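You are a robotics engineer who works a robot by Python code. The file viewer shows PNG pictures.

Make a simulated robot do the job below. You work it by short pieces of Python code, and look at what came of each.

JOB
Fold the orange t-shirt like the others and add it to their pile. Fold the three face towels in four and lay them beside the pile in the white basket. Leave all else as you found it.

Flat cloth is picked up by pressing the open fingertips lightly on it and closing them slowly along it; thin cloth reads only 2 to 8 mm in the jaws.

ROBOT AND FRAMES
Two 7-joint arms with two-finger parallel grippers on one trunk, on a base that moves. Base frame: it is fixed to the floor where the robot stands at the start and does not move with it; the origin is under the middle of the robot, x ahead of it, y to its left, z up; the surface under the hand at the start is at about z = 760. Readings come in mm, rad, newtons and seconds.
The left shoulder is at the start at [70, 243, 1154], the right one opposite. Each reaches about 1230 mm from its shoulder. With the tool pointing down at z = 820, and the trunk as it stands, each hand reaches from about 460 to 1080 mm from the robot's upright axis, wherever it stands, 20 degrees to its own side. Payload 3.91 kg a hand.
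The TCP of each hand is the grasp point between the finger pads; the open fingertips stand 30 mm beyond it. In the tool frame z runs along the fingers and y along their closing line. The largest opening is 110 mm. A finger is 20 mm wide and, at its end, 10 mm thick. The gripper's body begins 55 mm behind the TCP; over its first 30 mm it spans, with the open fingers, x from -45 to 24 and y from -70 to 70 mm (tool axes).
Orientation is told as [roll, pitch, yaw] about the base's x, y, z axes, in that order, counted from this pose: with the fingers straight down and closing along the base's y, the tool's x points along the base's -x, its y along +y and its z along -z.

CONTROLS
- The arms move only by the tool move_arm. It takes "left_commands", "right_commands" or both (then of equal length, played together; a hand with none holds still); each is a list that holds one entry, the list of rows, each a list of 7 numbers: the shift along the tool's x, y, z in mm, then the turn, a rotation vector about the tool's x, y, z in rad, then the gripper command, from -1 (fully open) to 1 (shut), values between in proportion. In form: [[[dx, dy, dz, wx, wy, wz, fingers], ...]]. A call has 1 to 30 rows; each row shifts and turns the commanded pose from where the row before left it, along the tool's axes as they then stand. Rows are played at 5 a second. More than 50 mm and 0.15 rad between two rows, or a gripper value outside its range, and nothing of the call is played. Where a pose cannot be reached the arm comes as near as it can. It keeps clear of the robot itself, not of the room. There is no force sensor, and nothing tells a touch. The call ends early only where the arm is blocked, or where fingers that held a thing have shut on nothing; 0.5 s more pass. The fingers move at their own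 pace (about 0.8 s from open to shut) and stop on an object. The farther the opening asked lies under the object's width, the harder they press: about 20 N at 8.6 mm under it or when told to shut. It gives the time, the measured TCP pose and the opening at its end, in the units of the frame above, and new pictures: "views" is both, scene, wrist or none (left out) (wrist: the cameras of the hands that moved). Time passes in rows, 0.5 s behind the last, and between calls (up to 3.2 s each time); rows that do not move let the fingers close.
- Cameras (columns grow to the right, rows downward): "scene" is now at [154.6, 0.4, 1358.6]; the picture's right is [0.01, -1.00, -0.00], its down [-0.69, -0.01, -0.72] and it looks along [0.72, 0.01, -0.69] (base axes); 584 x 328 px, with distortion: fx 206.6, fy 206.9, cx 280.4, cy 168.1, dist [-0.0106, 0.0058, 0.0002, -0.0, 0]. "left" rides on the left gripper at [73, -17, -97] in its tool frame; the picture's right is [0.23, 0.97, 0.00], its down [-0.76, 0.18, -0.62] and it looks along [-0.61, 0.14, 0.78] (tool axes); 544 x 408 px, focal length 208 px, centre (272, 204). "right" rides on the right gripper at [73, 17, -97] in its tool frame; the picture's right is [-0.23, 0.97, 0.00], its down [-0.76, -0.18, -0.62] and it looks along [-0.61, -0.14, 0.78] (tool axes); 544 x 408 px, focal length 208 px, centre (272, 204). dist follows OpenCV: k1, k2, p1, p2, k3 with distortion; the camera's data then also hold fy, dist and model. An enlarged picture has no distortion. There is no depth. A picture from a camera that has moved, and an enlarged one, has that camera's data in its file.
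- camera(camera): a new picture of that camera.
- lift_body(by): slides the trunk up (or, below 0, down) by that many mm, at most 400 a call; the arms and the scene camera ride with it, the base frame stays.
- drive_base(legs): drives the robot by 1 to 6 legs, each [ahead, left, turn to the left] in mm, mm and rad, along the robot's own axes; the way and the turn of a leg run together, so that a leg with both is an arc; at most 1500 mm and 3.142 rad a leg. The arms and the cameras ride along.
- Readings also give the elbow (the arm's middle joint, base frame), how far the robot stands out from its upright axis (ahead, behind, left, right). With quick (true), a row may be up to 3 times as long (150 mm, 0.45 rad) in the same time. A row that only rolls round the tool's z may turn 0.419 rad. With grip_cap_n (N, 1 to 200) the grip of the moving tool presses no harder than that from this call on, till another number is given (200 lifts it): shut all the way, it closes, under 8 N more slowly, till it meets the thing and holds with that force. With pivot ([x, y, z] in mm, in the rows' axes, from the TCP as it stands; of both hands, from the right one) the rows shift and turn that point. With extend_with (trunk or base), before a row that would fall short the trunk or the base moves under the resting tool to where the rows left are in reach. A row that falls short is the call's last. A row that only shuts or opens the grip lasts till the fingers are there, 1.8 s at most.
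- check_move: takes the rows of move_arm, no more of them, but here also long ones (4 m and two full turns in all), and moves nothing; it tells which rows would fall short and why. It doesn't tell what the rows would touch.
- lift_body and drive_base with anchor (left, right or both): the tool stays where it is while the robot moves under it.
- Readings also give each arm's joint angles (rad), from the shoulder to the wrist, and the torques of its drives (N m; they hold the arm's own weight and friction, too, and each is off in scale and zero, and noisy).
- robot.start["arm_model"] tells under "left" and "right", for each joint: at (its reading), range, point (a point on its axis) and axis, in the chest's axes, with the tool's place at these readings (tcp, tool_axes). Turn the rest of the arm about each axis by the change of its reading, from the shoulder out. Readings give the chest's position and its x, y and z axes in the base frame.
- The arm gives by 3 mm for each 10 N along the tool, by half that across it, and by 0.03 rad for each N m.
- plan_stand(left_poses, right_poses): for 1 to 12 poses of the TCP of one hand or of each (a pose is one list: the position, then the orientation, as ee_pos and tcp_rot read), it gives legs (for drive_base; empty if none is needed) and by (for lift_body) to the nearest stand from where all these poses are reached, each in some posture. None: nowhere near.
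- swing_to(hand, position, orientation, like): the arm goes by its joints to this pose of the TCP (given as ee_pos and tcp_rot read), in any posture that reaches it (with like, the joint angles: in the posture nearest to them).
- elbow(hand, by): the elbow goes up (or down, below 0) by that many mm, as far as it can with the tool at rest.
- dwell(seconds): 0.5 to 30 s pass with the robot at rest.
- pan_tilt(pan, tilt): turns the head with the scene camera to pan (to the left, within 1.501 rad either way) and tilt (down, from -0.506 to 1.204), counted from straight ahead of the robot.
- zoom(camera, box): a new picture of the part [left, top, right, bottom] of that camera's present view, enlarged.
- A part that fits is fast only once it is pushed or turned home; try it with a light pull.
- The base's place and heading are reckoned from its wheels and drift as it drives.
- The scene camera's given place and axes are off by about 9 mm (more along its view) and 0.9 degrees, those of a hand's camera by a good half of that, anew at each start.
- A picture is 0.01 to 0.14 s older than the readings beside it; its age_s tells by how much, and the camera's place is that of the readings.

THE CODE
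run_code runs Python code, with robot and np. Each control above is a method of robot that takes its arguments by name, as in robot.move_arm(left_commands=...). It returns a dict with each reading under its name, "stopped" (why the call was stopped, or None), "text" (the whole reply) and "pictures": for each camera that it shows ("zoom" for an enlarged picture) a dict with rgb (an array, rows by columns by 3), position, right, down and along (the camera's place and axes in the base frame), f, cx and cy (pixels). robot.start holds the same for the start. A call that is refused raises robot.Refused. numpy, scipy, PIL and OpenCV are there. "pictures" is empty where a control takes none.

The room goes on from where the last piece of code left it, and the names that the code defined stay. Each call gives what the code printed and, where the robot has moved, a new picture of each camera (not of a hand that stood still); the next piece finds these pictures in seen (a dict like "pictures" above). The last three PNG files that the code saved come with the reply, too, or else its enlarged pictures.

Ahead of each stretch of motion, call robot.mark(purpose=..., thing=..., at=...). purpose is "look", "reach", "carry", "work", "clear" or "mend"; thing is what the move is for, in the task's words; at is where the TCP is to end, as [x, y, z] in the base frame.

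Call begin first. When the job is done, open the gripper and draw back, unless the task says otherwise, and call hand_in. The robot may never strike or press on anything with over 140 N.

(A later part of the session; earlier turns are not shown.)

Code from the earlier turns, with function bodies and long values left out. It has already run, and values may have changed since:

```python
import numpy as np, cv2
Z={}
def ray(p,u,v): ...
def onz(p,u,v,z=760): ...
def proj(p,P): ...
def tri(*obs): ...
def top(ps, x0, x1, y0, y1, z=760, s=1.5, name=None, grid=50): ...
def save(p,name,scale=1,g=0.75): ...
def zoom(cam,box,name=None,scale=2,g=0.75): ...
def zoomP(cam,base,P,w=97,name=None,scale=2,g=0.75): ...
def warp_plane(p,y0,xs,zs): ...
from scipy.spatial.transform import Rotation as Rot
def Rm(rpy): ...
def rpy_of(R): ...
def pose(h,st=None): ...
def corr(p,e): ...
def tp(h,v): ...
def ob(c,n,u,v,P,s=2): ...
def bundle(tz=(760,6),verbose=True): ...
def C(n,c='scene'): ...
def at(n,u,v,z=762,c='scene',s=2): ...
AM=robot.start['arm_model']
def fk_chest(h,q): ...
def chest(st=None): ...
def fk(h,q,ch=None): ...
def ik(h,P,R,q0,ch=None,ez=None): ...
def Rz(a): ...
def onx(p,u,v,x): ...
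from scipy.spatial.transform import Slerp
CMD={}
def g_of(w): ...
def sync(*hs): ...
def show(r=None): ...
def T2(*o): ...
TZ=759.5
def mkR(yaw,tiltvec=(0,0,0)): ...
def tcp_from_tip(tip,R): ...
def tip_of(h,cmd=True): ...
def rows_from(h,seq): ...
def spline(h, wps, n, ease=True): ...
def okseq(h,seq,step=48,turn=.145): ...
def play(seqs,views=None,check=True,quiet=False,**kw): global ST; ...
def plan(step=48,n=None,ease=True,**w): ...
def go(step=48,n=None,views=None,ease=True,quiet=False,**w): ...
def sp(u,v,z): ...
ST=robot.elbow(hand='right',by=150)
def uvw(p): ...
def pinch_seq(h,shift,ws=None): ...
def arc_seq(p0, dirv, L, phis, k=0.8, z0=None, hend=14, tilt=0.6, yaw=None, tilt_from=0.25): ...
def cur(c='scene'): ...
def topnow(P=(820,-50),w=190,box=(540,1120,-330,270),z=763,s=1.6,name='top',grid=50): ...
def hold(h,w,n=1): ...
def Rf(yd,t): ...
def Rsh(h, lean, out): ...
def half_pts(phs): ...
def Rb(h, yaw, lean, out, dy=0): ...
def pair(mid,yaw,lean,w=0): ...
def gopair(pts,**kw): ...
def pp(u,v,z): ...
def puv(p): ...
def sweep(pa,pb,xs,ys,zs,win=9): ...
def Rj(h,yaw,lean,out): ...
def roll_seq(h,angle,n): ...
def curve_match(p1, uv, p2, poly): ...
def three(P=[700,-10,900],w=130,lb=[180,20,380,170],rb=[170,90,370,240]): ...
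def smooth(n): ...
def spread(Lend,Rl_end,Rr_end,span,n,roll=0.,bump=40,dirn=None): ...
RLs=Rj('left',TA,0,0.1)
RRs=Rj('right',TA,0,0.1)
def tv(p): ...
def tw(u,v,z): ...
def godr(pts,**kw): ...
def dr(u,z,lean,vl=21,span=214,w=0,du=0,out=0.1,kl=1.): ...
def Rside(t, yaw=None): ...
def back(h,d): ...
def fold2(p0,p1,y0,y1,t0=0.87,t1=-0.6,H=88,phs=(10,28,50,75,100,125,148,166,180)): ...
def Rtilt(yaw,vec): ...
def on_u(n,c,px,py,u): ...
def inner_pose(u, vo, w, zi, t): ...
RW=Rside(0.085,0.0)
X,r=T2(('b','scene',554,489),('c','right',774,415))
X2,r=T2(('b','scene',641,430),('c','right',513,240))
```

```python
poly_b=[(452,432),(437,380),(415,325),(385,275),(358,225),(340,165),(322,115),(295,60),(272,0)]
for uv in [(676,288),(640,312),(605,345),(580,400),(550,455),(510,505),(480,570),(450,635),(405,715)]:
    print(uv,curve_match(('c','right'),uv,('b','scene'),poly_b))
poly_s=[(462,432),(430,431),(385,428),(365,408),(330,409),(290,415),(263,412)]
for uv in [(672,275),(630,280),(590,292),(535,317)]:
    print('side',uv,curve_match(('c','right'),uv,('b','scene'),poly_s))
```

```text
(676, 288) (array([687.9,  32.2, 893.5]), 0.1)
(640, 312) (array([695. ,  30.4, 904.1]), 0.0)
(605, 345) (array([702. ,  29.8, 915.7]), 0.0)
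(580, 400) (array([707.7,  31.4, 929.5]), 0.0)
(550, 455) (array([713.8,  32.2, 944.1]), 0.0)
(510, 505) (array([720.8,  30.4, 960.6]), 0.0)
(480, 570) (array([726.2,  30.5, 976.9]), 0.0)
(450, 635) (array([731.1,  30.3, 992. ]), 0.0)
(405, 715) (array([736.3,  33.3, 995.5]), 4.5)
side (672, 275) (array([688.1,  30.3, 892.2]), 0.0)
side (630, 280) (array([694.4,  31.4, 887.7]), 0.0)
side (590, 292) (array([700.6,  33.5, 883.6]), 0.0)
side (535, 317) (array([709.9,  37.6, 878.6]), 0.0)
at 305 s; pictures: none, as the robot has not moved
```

```python
D=np.array([688,31,893.]); et=np.array([0.52,-0.07,0.85]); et/=np.linalg.norm(et); es=np.array([0.82,0.2,-0.53]); es-=et*(es@et); es/=np.linalg.norm(es)
Rg=np.column_stack([-et,np.cross(es,-et),es]); print(Rg.round(2), np.linalg.det(Rg))
G=D+13*et+18*es; print(G)
sl=Slerp([0,1],Rot.from_matrix(np.array([CMD['left'][1],Rg])))
way=[(np.array([690,215,915.]),sl(0.4).as_matrix(),36),(np.array([645,85,930.]),sl(0.85).as_matrix(),34),(G-es*58,Rg,34)]
sq=plan(40,left=way); print(len(sq['left']))
full=sq['left']+[(tcp_from_tip(G-es*25,Rg),Rg,34),(tcp_from_tip(G,Rg),Rg,34)]
print(robot.check_move(left_commands=[rows_from('left',full)])['text'])
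q=np.array(ST['left_joint angles'])
for i,(P,R,w) in enumerate(full):
    q,e,el=ik('left',P,R,q)
    if i%3==0 or i==len(full)-1: print(i,(P+30*R[:,2]).round(),round(e,1),'elbow',el.round(),'wrist',fk('left',q)[2][5].round(),q.round(2))
print(AM['left']['range'])
```

```text
[[-0.52 -0.13  0.84]
 [ 0.07  0.98  0.2 ]
 [-0.85  0.16 -0.5 ]] 1.0
[709.94686993  33.65545717 895.06964914]
15
left hand would fall short: row 5, 6, 7, 8, 9, 10, 11, 12, 13, 14, 15 (row 5: joint 4 at its end (1 is at the shoulder); short by 3.0 mm and 0.017 rad; another posture of the arm reaches the last pose; with extend_with the robot looks for a place from which the rows are in reach)
0 [758. 325. 906.] 0.0 elbow [ 465.  848. 1135.] wrist [ 740.  431. 1098.] [ 1.94  1.63 -2.05  2.25  1.67 -1.02 -0.44]
3 [719. 268. 910.] 0.0 elbow [ 483.  840. 1141.] wrist [ 651.  371. 1093.] [ 1.93  1.6  -2.08  2.44  1.23 -0.93  0.19]
6 [682. 197. 917.] 43.7 elbow [ 611.  727. 1271.] wrist [ 604.  264. 1080.] [ 2.27  1.19 -2.57  2.51  0.71 -0.97  1.19]
9 [652. 130. 927.] 53.0 elbow [ 695.  415. 1425.] wrist [ 524.  117. 1061.] [ 2.23  0.51 -2.57  2.51  0.73 -1.35  2.16]
12 [649.  61. 929.] 0.0 elbow [ 650.  233. 1470.] wrist [ 464.   40. 1047.] [ 2.25  0.16 -2.52  2.48  0.99 -1.5   2.63]
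15 [689.  29. 908.] 0.0 elbow [ 661.  202. 1441.] wrist [ 503.  -15. 1018.] [ 2.18  0.11 -2.52  2.32  1.07 -1.53  2.66]
16 [710.  34. 895.] 0.0 elbow [ 669.  208. 1432.] wrist [ 524.  -10. 1005.] [ 2.17  0.13 -2.56  2.29  1.03 -1.51  2.65]
[[-1.15192, 2.96706], [-0.40143, 2.56563], [-2.56563, 2.56563], [0.03491, 2.51327], [-2.86234, 2.86234], [-2.00713, 2.00713], [-3.00197, 3.00197]]
at 305 s; pictures: scene
```

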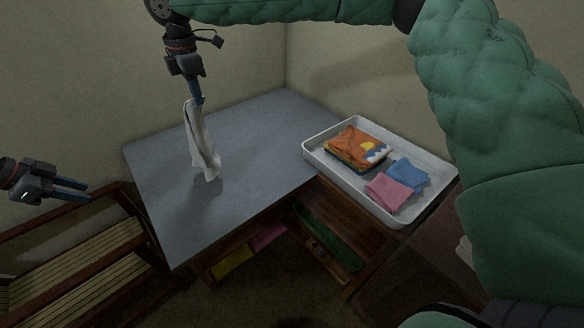

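```python
ang=-1.55; c0=tip_of('right'); Rr=Rz(ang)
G2=c0+Rr@(G-c0); Rg2=Rr@Rg; print(G2,Rg2.round(2))
robot.mark(purpose='reach',thing='white face towel',at=[float(x) for x in tcp_from_tip(G2,Rg2)])
rs=roll_seq('right',-ang,11)
ls=plan(40,n=11,left=[(G2-Rg2[:,2]*85,Rg2,36)])['left']
print(okseq('left',ls),okseq('right',rs,turn=.4))
play({'left':ls,'right':rs},views='both')
robot.dwell(seconds=0.6)
zoomP('scene',cur(),[790,40,890],110,'b'); zoom('left',[170,60,370,210],'a'); zoom('right',[230,70,370,210],'c')
```

```text
[804.76936734  23.15979267 895.06964914] [[ 0.06  0.97  0.22]
 [ 0.52  0.15 -0.84]
 [-0.85  0.16 -0.5 ]]
True True
t 308.2 stopped None
  left [779.1, 120.2, 952.8] [0.318, -1.016, -1.684] open 37.5 err [-0.9  0.6  0.3] elbow [601.0, 748.0, 1178.0] q [1.82, 1.31, -2.08, 2.26, 1.24, -0.29, 0.04]
  right [750.6, -19.2, 1100.8] [-0.002, 0.009, 0.019] open 3.1 err [-1.4  0.8  0.8] elbow [414.0, -393.0, 1361.0] q [1.99, 0.27, -1.8, 1.72, 1.96, -1.42, 0.91]
at 311 s; pictures: scene, right, left, b.png, a.png, c.png
```

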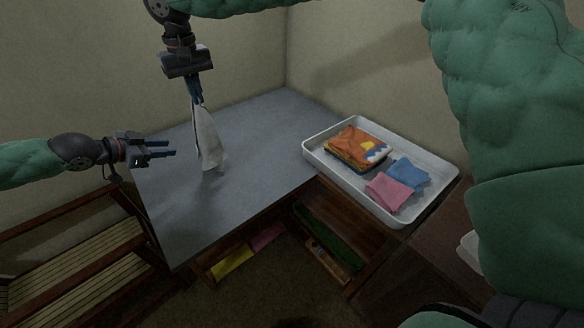

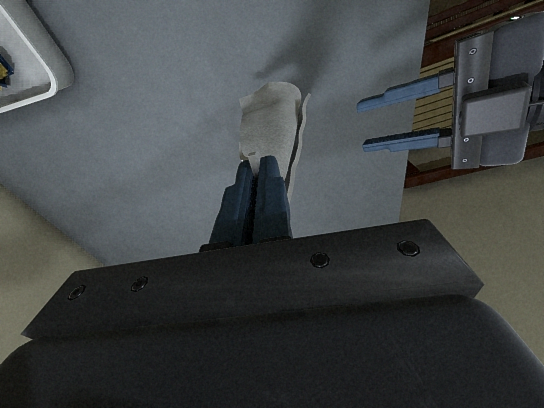

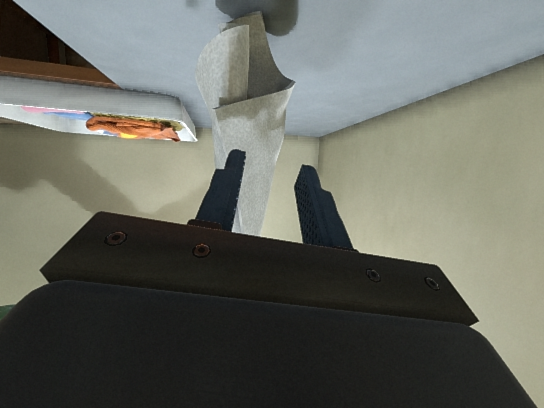

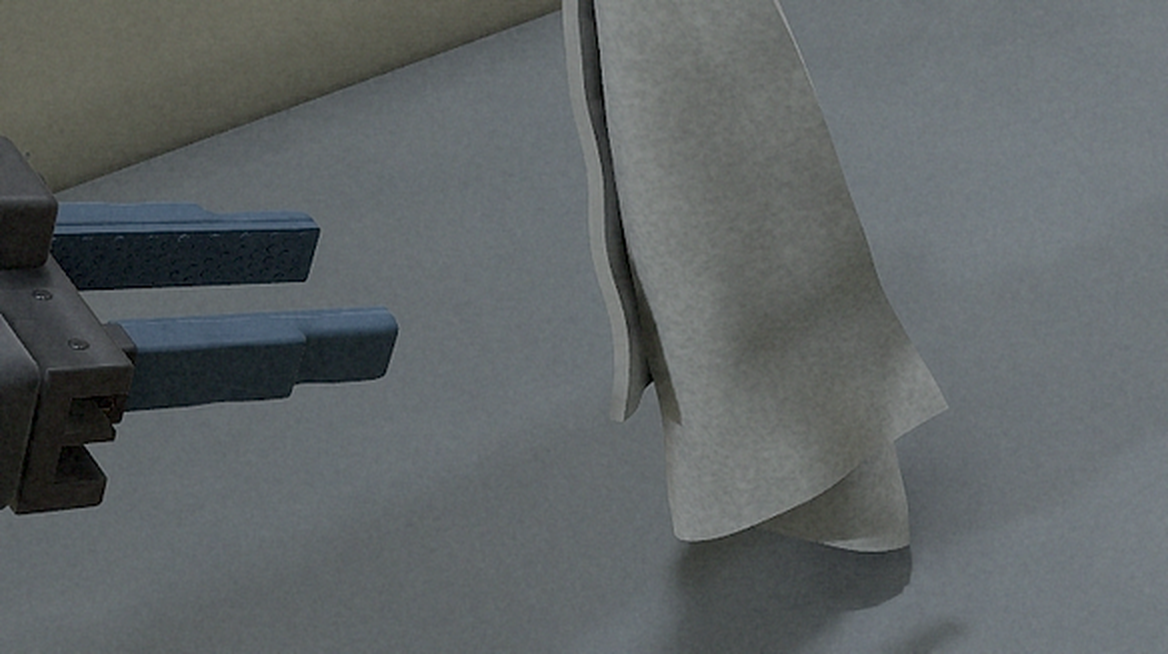

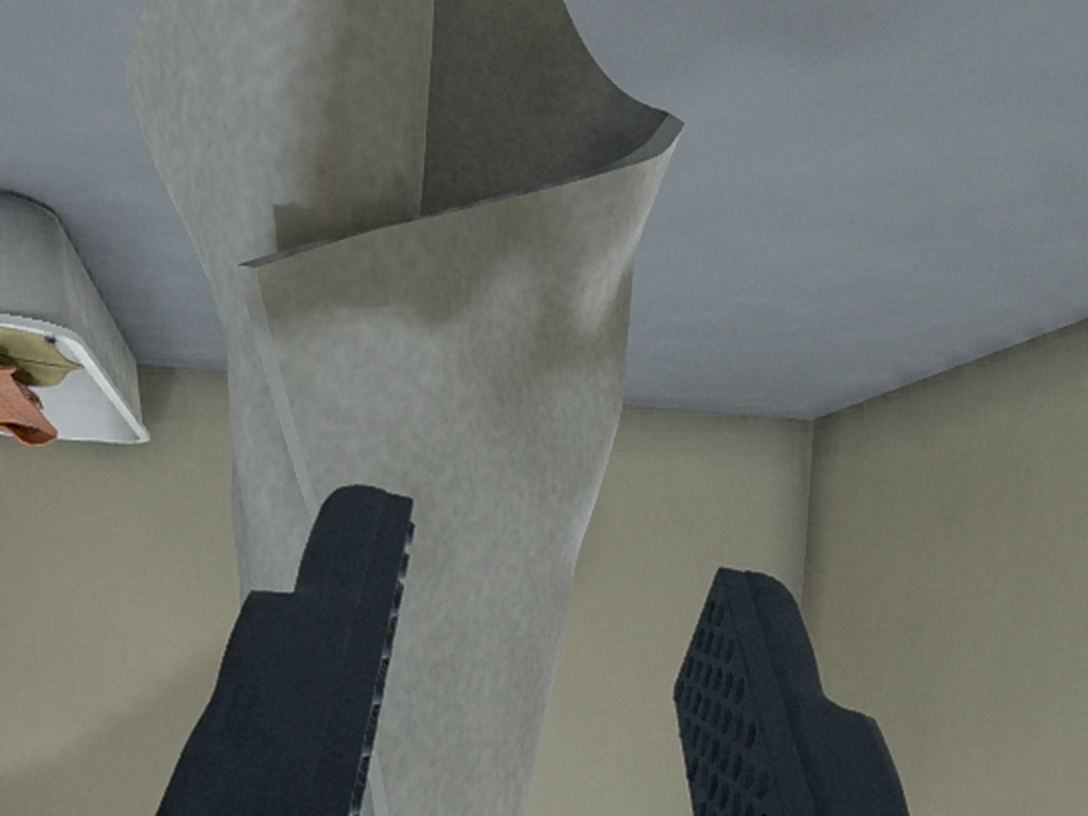

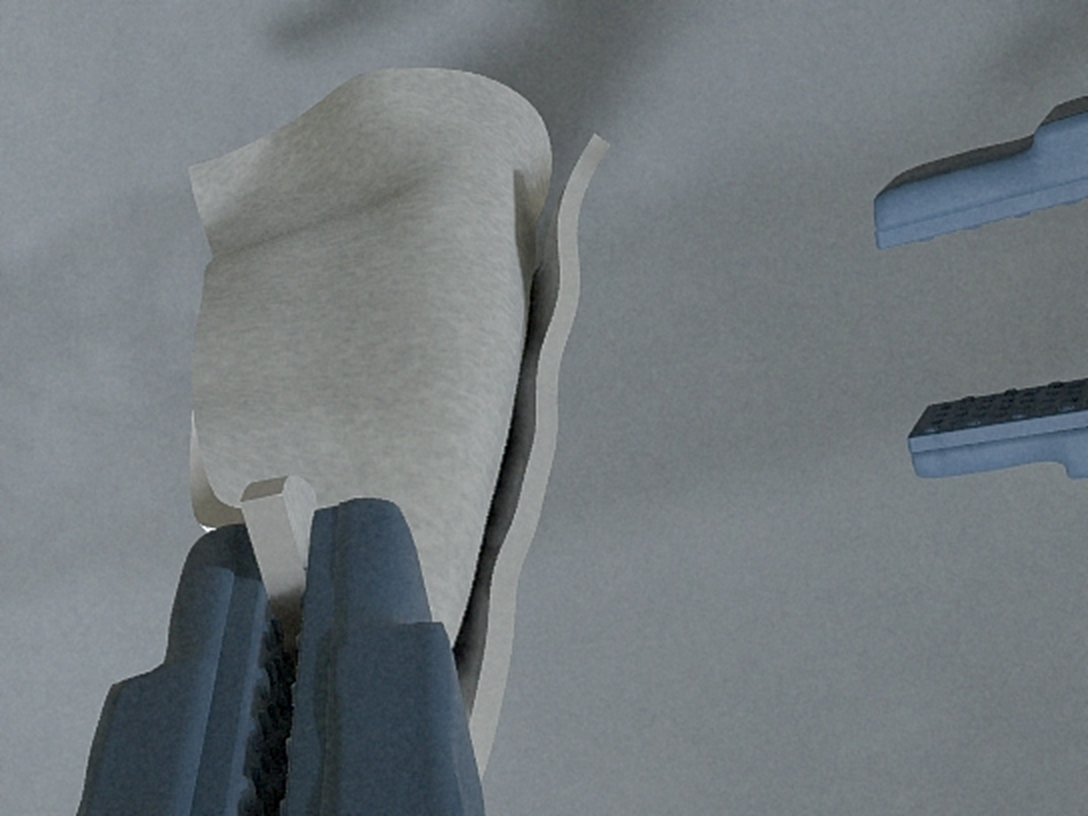

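```python
X,r=tri((C('b'),618/2,420/2),(C('a','left'),248/2,266/2),(C('c','right'),602/2,140/2)); print('D',X.round(1),r)
poly_b=[(618,420),(622,350),(612,290),(598,240),(596,180),(580,100),(570,0)]
for uv in [(580,180),(566,230),(566,300),(546,370),(540,460),(508,570)]:
    print(uv,curve_match(('c','right'),uv,('b','scene'),poly_b))
poly_a=[(250,268),(270,360),(292,440),(312,510)]
for uv in [(580,180),(566,230),(566,300)]:
    print('viaL',uv,curve_match(('c','right'),uv,('a','left'),poly_a))
old=Z['a']['rgb'].astype(int)
zoomP('scene',cur(),[790,40,890],110,'b2'); zoom('left',[170,60,370,210],'a2'); zoom('right',[230,70,370,210],'c2')
```

```text
D [749.5  41.2 885.1] [0.3, 0.3, 0.4]
(580, 180) (array([751.8,  33.4, 904.8]), 0.0)
(566, 230) (array([ 730.6,   18.9, 1019.4]), 0.0)
(566, 300) (array([785.7,  30. , 876.7]), 0.0)
(546, 370) (array([ 750.3,   14.2, 1016.4]), 0.0)
(540, 460) (array([801. ,  15.6, 934.7]), 0.0)
(508, 570) (array([ 790.2,    5.2, 1002.3]), 1.0)
viaL (580, 180) (array([753.5,  34.1, 897.8]), 0.0)
viaL (566, 230) (array([758.8,  28.4, 914.5]), 0.0)
viaL (566, 300) (array([765.7,  25.8, 922.5]), 5.0)
at 311 s; pictures: b2.png, a2.png, c2.png
```

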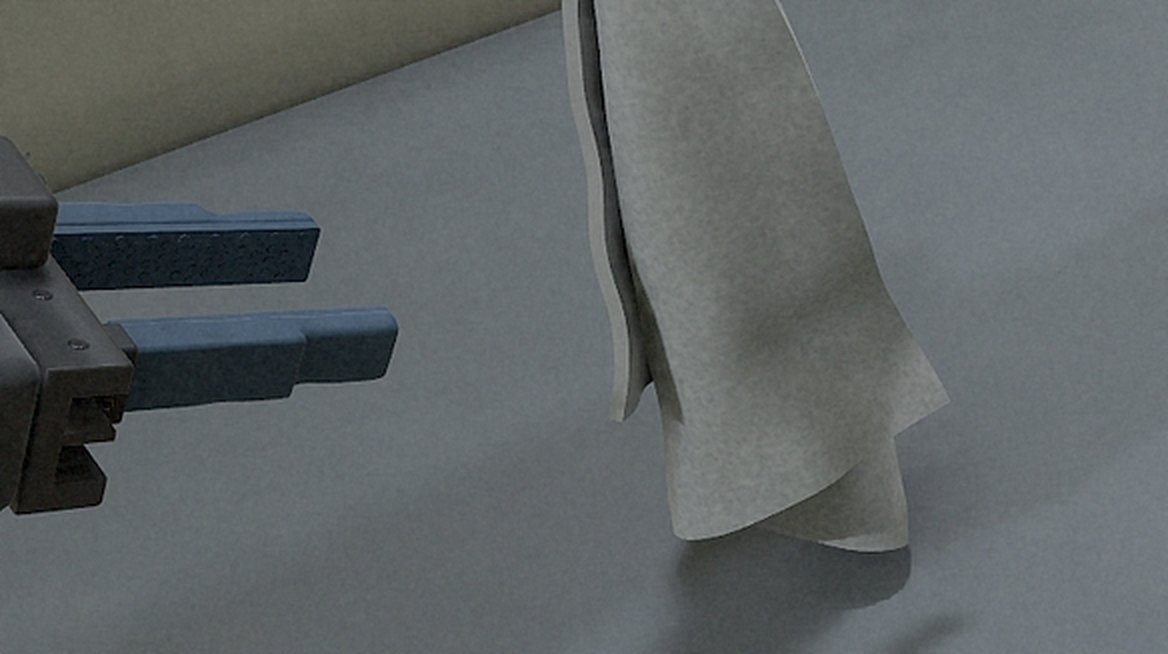

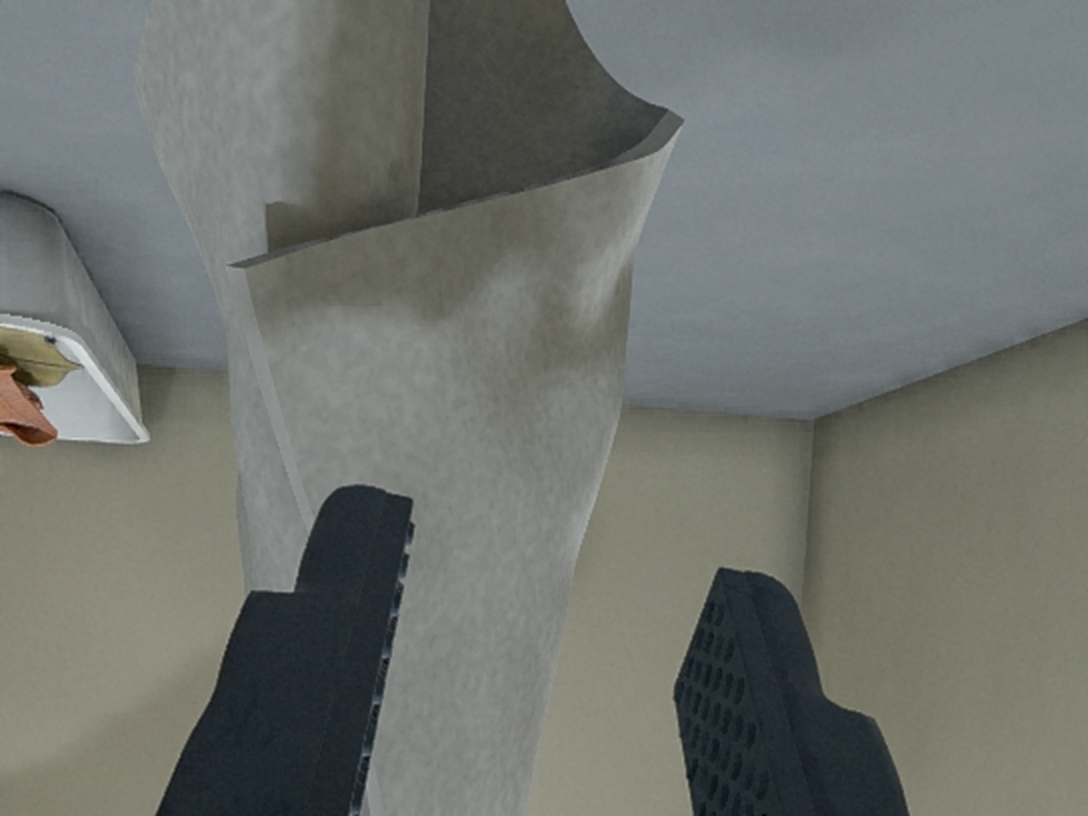

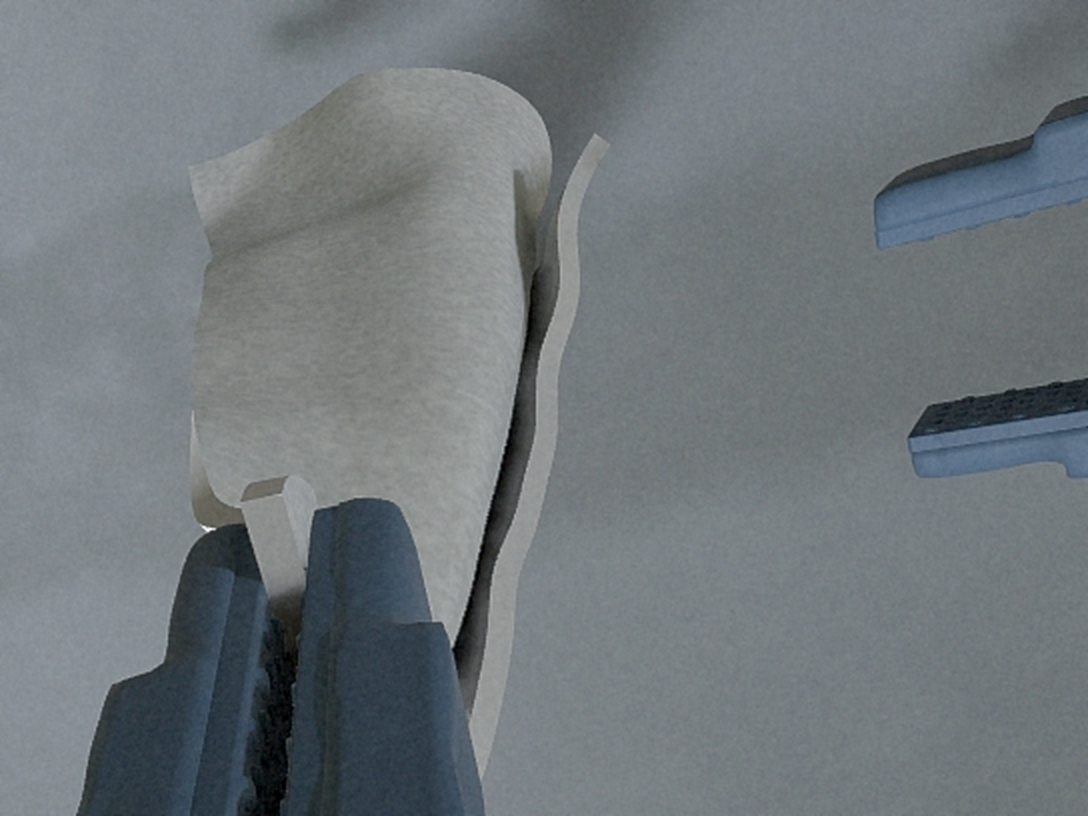

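```python
D=np.array([749,41.2,885.])
polyc=[(602,140),(575,195),(560,230),(545,262),(535,300),(520,400)]
for uv in [(330,242),(420,215),(520,190),(620,165)]:
    print(uv,curve_match(('a','left'),uv,('b','scene'),[(618,420),(630,412),(640,392),(652,380)]),curve_match(('a','left'),uv,('c','right'),polyc))
for yaw in (0.6,0.9,1.2,1.45):
  for out in (0.9,1.15):
    R=Rj('left',yaw,0,out); Gt=D+np.array([18,-6,6.])
    sl=Slerp([0,1],Rot.from_matrix(np.array([CMD['left'][1],R])))
    sq=plan(40,left=[((tip_of('left')+Gt-R[:,2]*55)/2+np.array([-5,10,0]),sl(.5).as_matrix(),34),(Gt-R[:,2]*55,R,34),(Gt,R,34)])['left']
    q=np.array(ST['left_joint angles'])
    for P,R_,w in sq: q,e,el=ik('left',P,R_,q)
    print(yaw,out,len(sq),robot.check_move(left_commands=[rows_from('left',sq)])['text'][:150],el.round(),q.round(2))
```

```text
(330, 242) (array([763.1,  33.6, 877.5]), 0.0) (array([763.1,  33.6, 877.6]), 0.0)
(420, 215) (array([779.2,  26.6, 869.1]), 0.0) (array([779.3,  25.8, 868.9]), 0.0)
(520, 190) (array([797. ,  21.6, 859. ]), 2.3) (array([798.5,  20.7, 860.5]), 0.1)
(620, 165) (array([814.7,  19.7, 848.6]), 5.7) (array([819.2,  16.1, 851.8]), 0.1)
0.6 0.9 7 every row is in reach [ 676.  667. 1132.] [ 1.54  1.11 -1.82  2.3   0.58 -0.77  1.1 ]
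0.6 1.15 6 every row is in reach [ 650.  693. 1073.] [ 1.26  1.16 -1.63  2.32  0.14 -0.68  1.3 ]
0.9 0.9 9 every row is in reach [ 697.  631. 1113.] [ 1.47  1.03 -1.76  2.34  0.44 -1.11  1.4 ]
0.9 1.15 9 every row is in reach [ 677.  651. 1054.] [ 1.25  1.06 -1.63  2.37  0.05 -1.1   1.49]
1.2 0.9 12 every row is in reach [ 722.  580. 1095.] [ 1.43  0.93 -1.71  2.34  0.42 -1.45  1.62]
1.2 1.15 11 every row is in reach [ 706.  590. 1032.] [ 1.23  0.93 -1.62  2.37  0.04 -1.5   1.62]
1.45 0.9 14 every row is in reach [ 738.  534. 1077.] [ 1.39  0.83 -1.66  2.31  0.45 -1.71  1.78]
1.45 1.15 14 every row is in reach [ 723.  534. 1011.] [ 1.21  0.82 -1.59  2.32  0.07 -1.8   1.71]
at 311 s; pictures: scene
```

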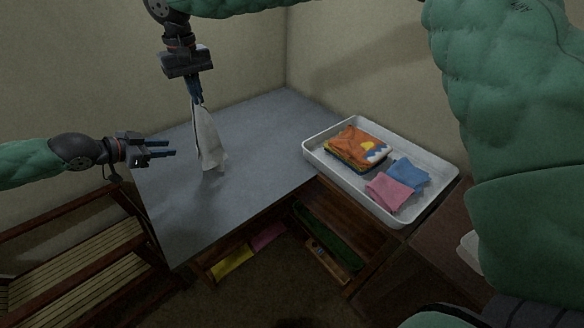

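```python
et=np.array([0.28,-0.38,0.88]); et/=np.linalg.norm(et); es=np.array([0.80,-0.41,-0.43]); es-=et*(es@et); es/=np.linalg.norm(es)
Rg=np.column_stack([-et,np.cross(es,-et),es]); nn=Rg[:,1]; print(Rg.round(2))
G=D+13*et+18*es+nn*9
robot.mark(purpose='reach',thing='white face towel',at=[float(x) for x in tcp_from_tip(G,Rg)])
sl=Slerp([0,1],Rot.from_matrix(np.array([CMD['left'][1],Rg])))
go(left=[(np.array([752,88,925.]),sl(.5).as_matrix(),33),(G-es*46,Rg,30)],step=30,views='both')
zoomP('scene',cur(),[760,40,890],90,'b'); zoom('left',[170,60,370,210],'a'); zoom('right',[250,50,390,155],'c')
```

```text
[[-0.28  0.53  0.8 ]
 [ 0.38  0.83 -0.41]
 [-0.88  0.19 -0.43]]
t 312.8 stopped None
  left [709.3, 68.0, 923.0] [0.401, -1.079, -0.925] open 31.4 err [-1.5  0.5 -0.3] elbow [692.0, 624.0, 1070.0] q [1.31, 1.02, -1.69, 2.49, 0.08, -1.43, 1.4]
  right [750.5, -18.8, 1100.8] [-0.002, 0.009, 0.019] open 3.1 err [-1.5  1.2  0.8] elbow [415.0, -392.0, 1362.0] q [1.99, 0.27, -1.8, 1.72, 1.95, -1.42, 0.91]
at 313 s; pictures: scene, left, b.png, a.png, c.png
```

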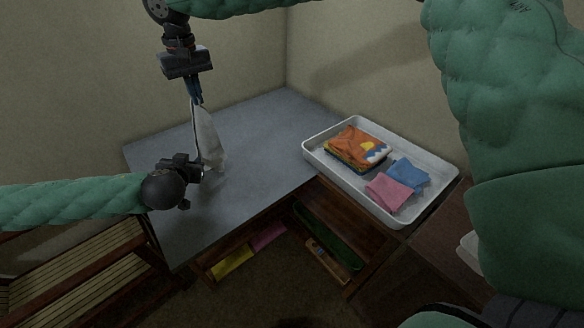

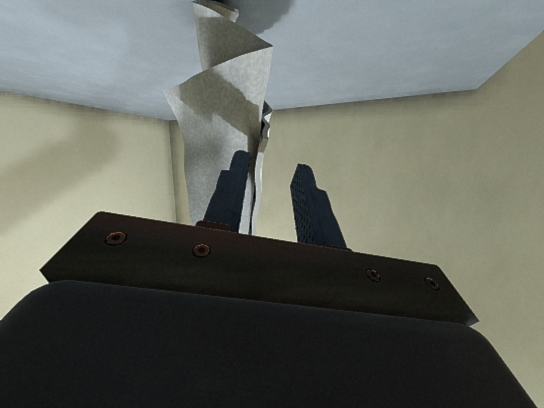

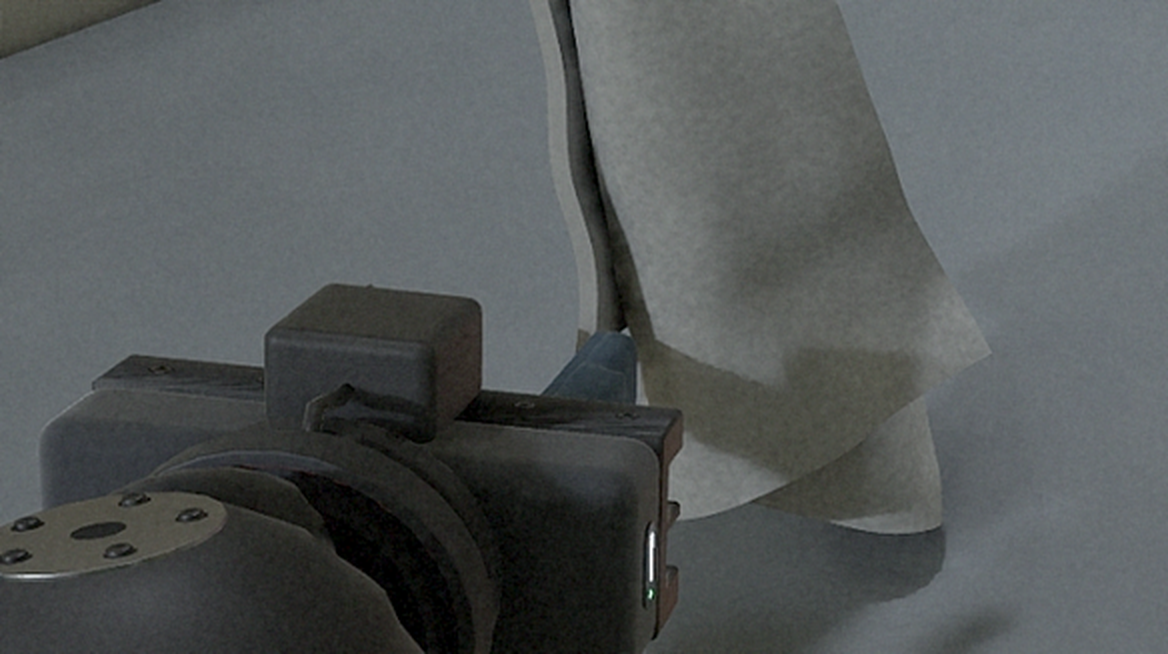

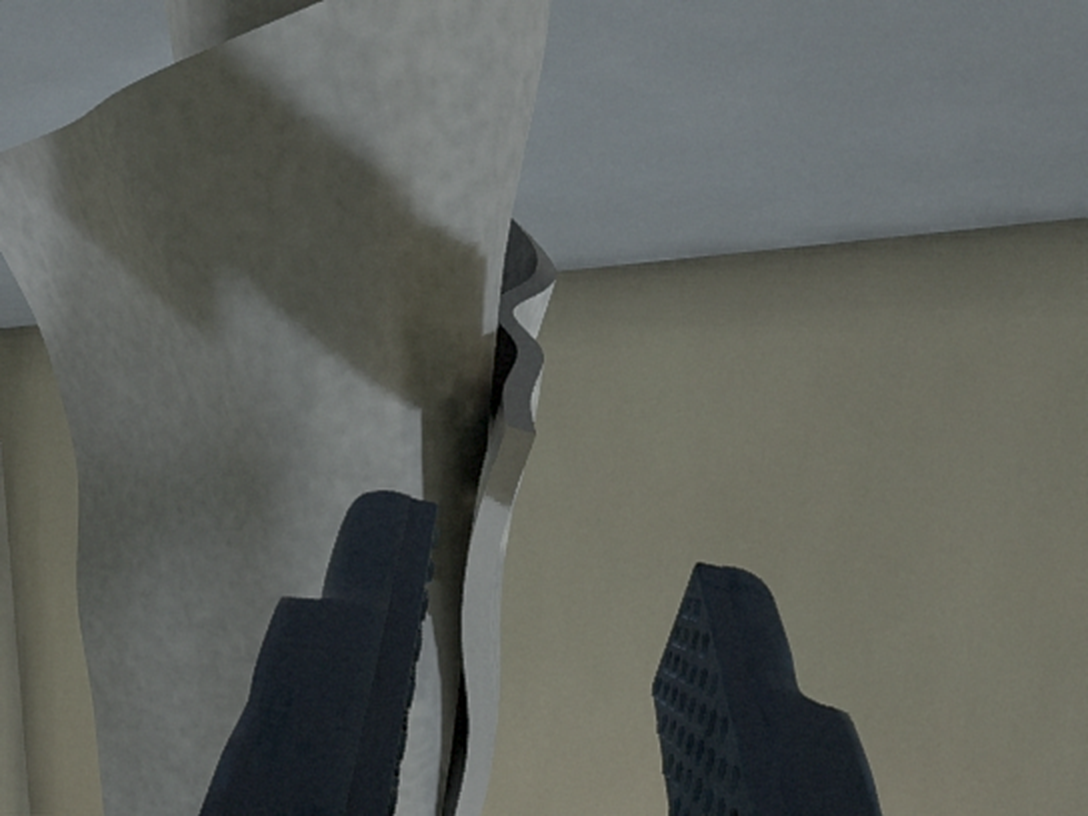

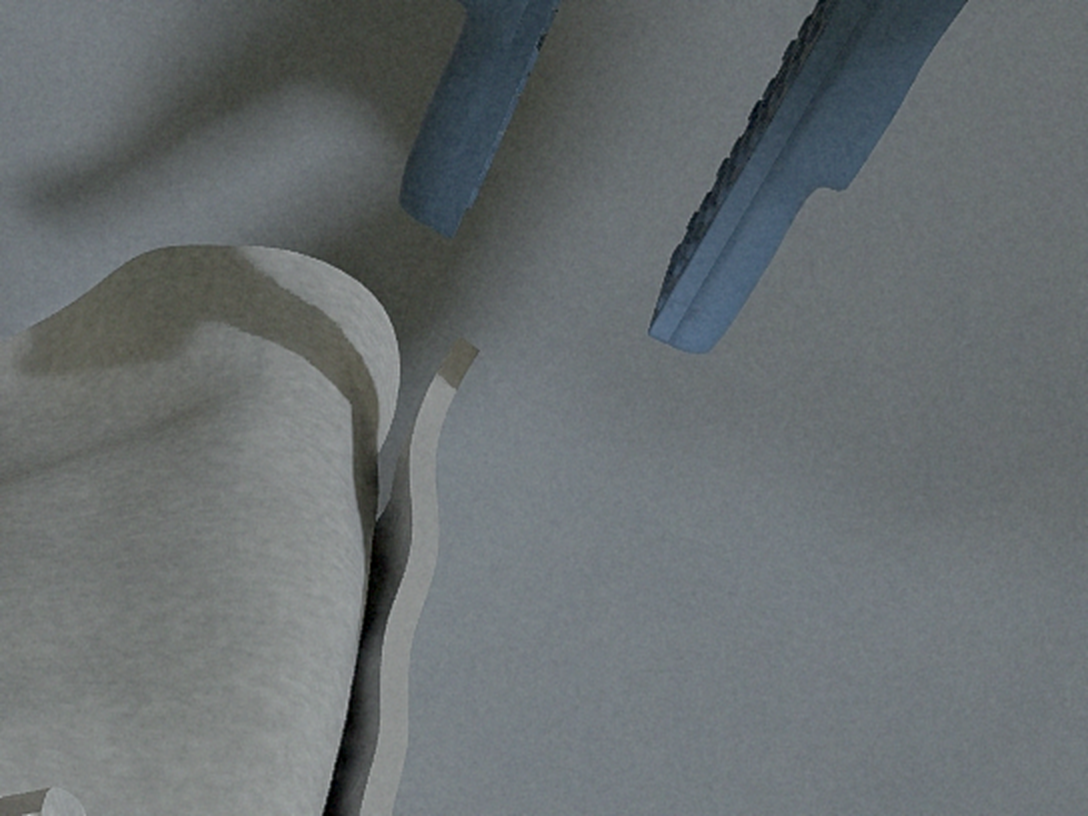

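```python
P,R=pose('left'); tipm=P+30*R[:,2]
X,r=T2(('a','left',520,430),('c','right',471,345)); print('D',X.round(1),r,'tool',(R.T@(X-tipm)).round(1))
polyc=[(471,345),(445,385),(425,440),(424,500),(422,570),(400,640),(394,720)]
for uv in [(497,500),(484,570),(481,650),(484,720),(474,790)]:
    X,r=curve_match(('a','left'),uv,('c','right'),polyc); print(uv,(R.T@(X-tipm)).round(1),r)
polyb=[(400,370),(398,420),(378,460),(374,540),(362,620),(345,730)]
for uv in [(510,220),(500,300),(492,400),(475,500),(462,600)]:
    X,r=curve_match(('a','left'),uv,('c','right'),polyb); print('body',uv,(R.T@(X-tipm)).round(1),r)
```

```text
D [749.6  42.5 886. ] [0.3, 0.3] tool [11.5 -6.6 28.9]
(497, 500) [ 2.3 -7.6 24.9] 0.0
(484, 570) [-5.4 -7.6 18.1] 0.0
(481, 650) [-27.   -4.6  31.5] 0.0
(484, 720) [-40.4  -1.5  31.3] 0.0
(474, 790) [-57.5  -0.1  33.1] 0.0
body (510, 220) [ 30.6 -12.9  61.1] 0.0
body (500, 300) [ 17.6 -11.9  65.8] 0.0
body (492, 400) [  3.1 -10.1  60.9] 0.0
body (475, 500) [-10.9  -9.8  51.9] 0.0
body (462, 600) [-26.2  -8.8  44.9] 0.0
at 313 s; pictures: none, as the robot has not moved
```

```python
t0=tip_of('left')
go(left=[(t0+es*18+nn*3,Rg,30),(t0+es*50+nn*3,Rg,29)],step=14,views='both')
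zoom('left',[170,90,370,240],'a'); zoom('right',[250,50,390,155],'c')
```

```text
t 314.8 stopped None
  left [750.8, 50.1, 903.5] [0.4, -1.079, -0.921] open 28.6 err [-1.7  0.6  1.3] elbow [697.0, 613.0, 1066.0] q [1.31, 1.0, -1.69, 2.38, 0.08, -1.35, 1.4]
  right [750.6, -19.1, 1100.9] [-0.002, 0.009, 0.019] open 3.1 err [-1.4  0.9  0.9] elbow [415.0, -392.0, 1361.0] q [1.99, 0.27, -1.8, 1.72, 1.95, -1.42, 0.91]
at 315 s; pictures: scene, left, a.png, c.png
```

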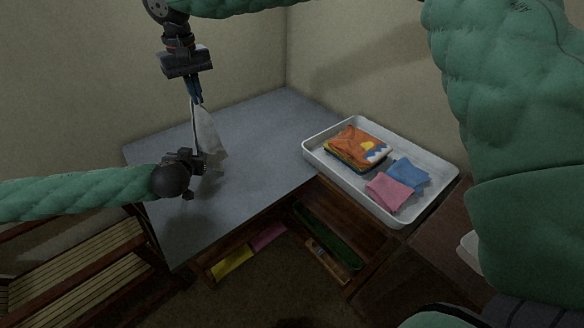

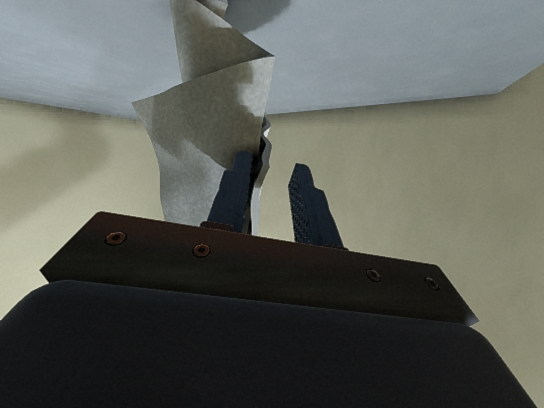

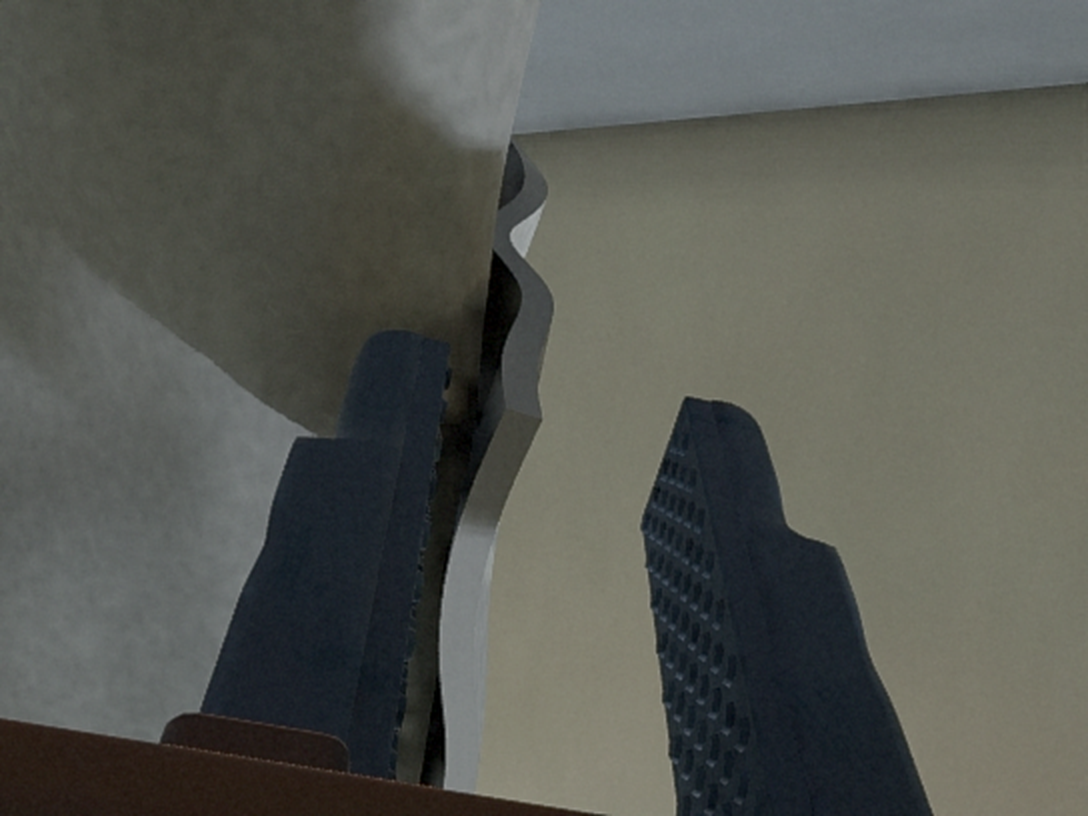

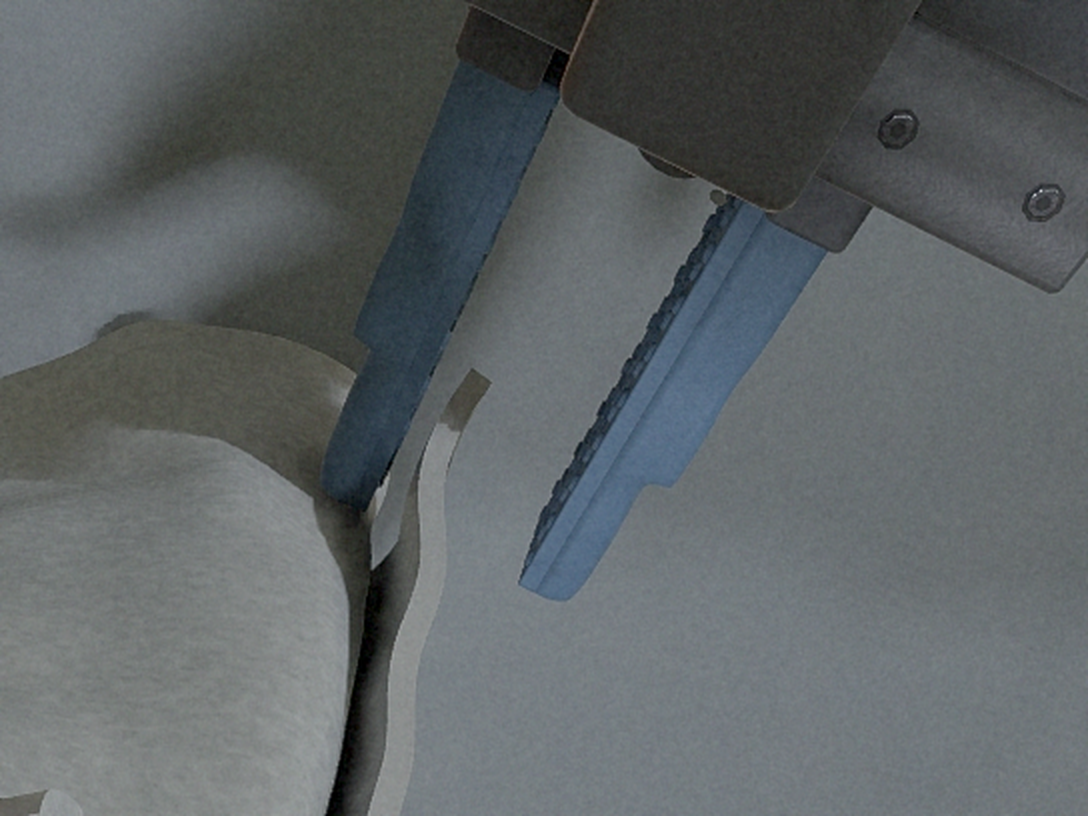

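```python
P,R=pose('left'); tipm=P+30*R[:,2]
X,r=T2(('a','left',522,416),('c','right',482,376)); dl=R.T@(X-tipm); print('D tool',dl.round(1),r)
play({'left':pinch_seq('left',-nn*4,ws=[22,14,0,0])},views='both')
zoom('left',[170,90,370,240],'a'); zoom('right',[250,50,390,155],'c')
```

```text
D tool [ 12.5  -5.9 -16.1] [0.7, 0.7]
t 316.1 stopped None
  left [749.1, 46.7, 902.5] [0.41, -1.082, -0.932] open 2.8 err [-1.3  0.5  1.1] elbow [699.0, 609.0, 1064.0] q [1.31, 0.99, -1.69, 2.38, 0.07, -1.36, 1.4]
  right [750.5, -19.0, 1100.8] [-0.002, 0.009, 0.019] open 3.1 err [-1.5  1.   0.8] elbow [415.0, -392.0, 1361.0] q [1.99, 0.27, -1.8, 1.72, 1.95, -1.42, 0.91]
at 317 s; pictures: scene, left, a.png, c.png
```

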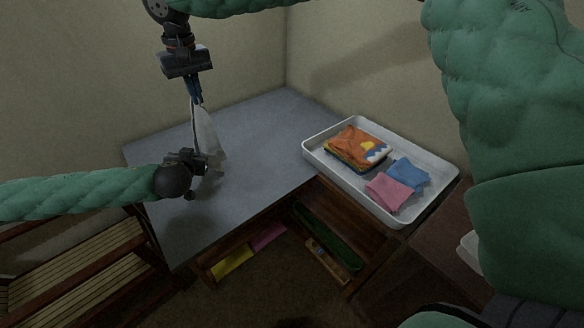

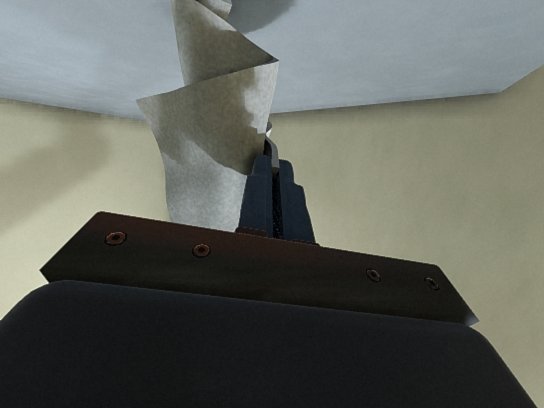

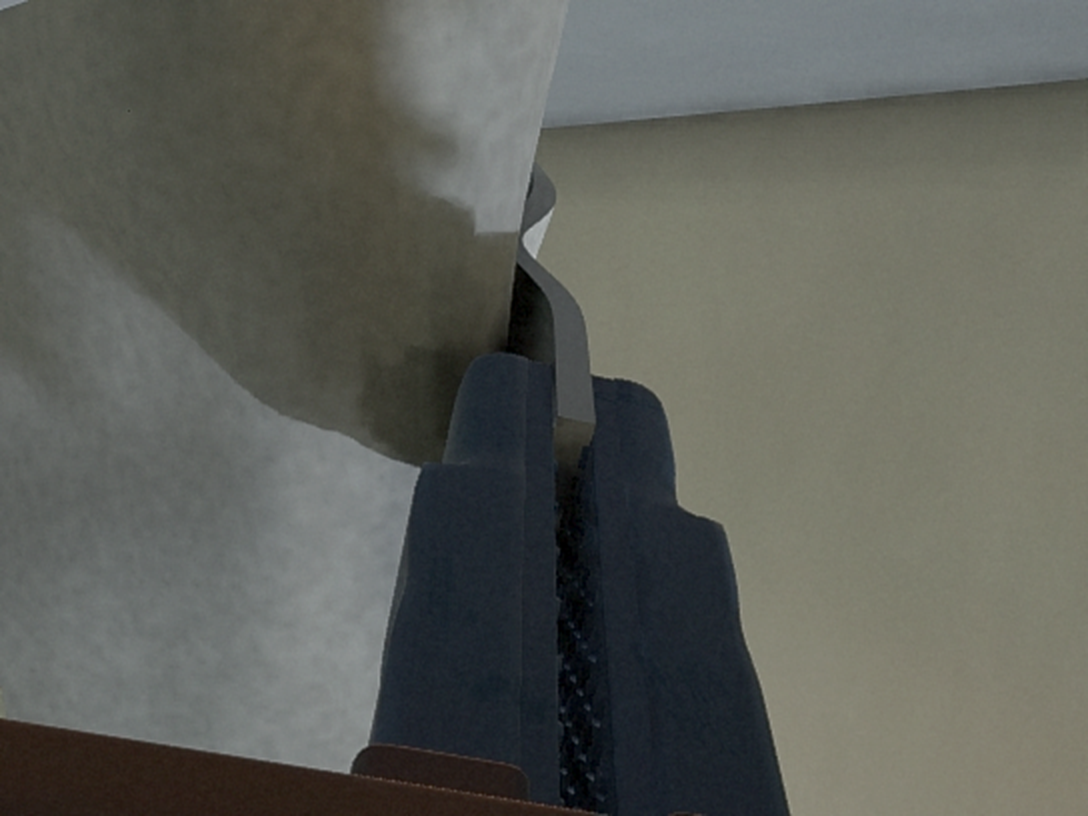

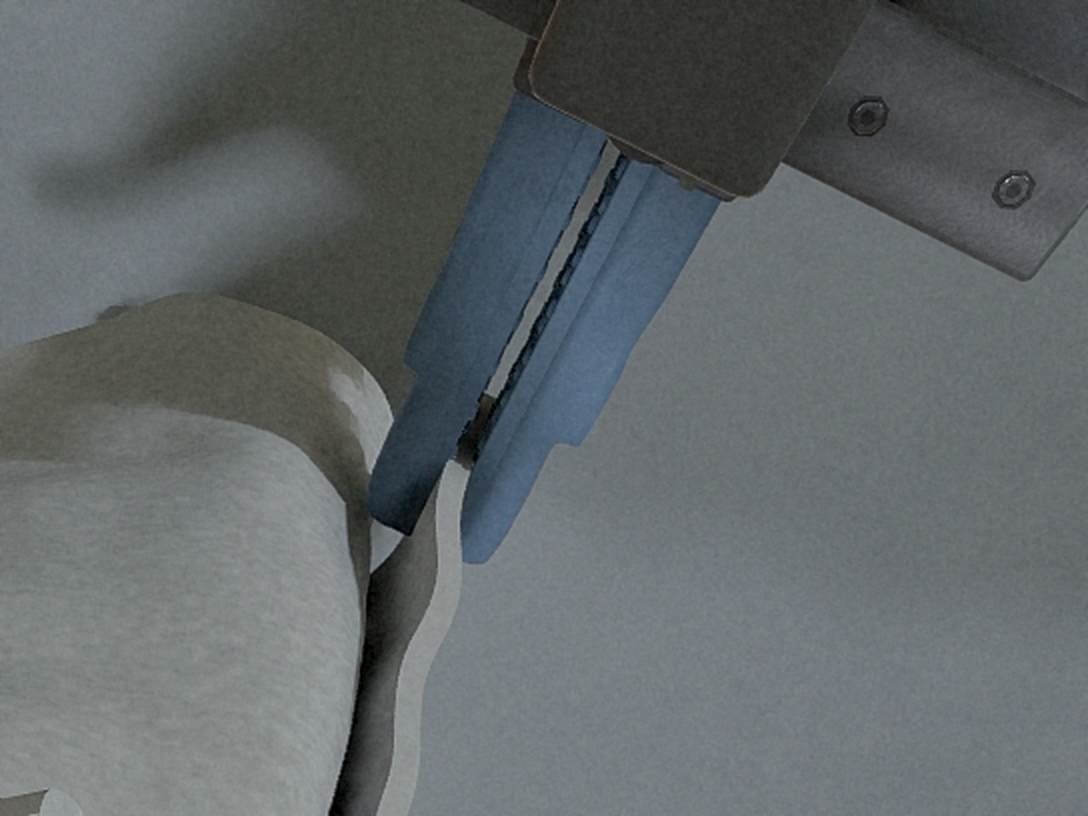

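```python
Lend=tw(180,17,1014)
for n in range(12,40):
    sq=spread(Lend,RLs,RRs,214,n,roll=0.,bump=45)
    if all(okseq(h,s,step=30,turn=.11) for h,s in sq.items()): break
print(n, robot.check_move(**{h+'_commands':[rows_from(h,s)] for h,s in sq.items()})['text'])
robot.mark(purpose='work',thing='white face towel',at=[float(x) for x in tcp_from_tip(Lend,RLs)])
play(sq,views='both')
zoomP('scene',cur(),[700,160,900],200,'b'); zoom('left',[200,30,340,230],'a'); zoom('right',[200,30,340,230],'c')
```

```text
19 every row is in reach
t 321.2 stopped None
  left [688.2, 268.4, 1044.8] [0.002, -0.107, -1.506] open 2.8 err [-1.1  1.5  0.9] elbow [571.0, 774.0, 1182.0] q [1.8, 1.39, -1.6, 2.37, 1.74, -1.57, -0.07]
  right [702.5, 49.5, 1044.6] [0.009, -0.096, 1.635] open 3.1 err [-1.4  2.1  0.7] elbow [445.0, -402.0, 1267.0] q [1.79, 0.26, -1.64, 1.84, 1.82, -1.42, -0.52]
at 323 s; pictures: scene, right, left, b.png, a.png, c.png
```

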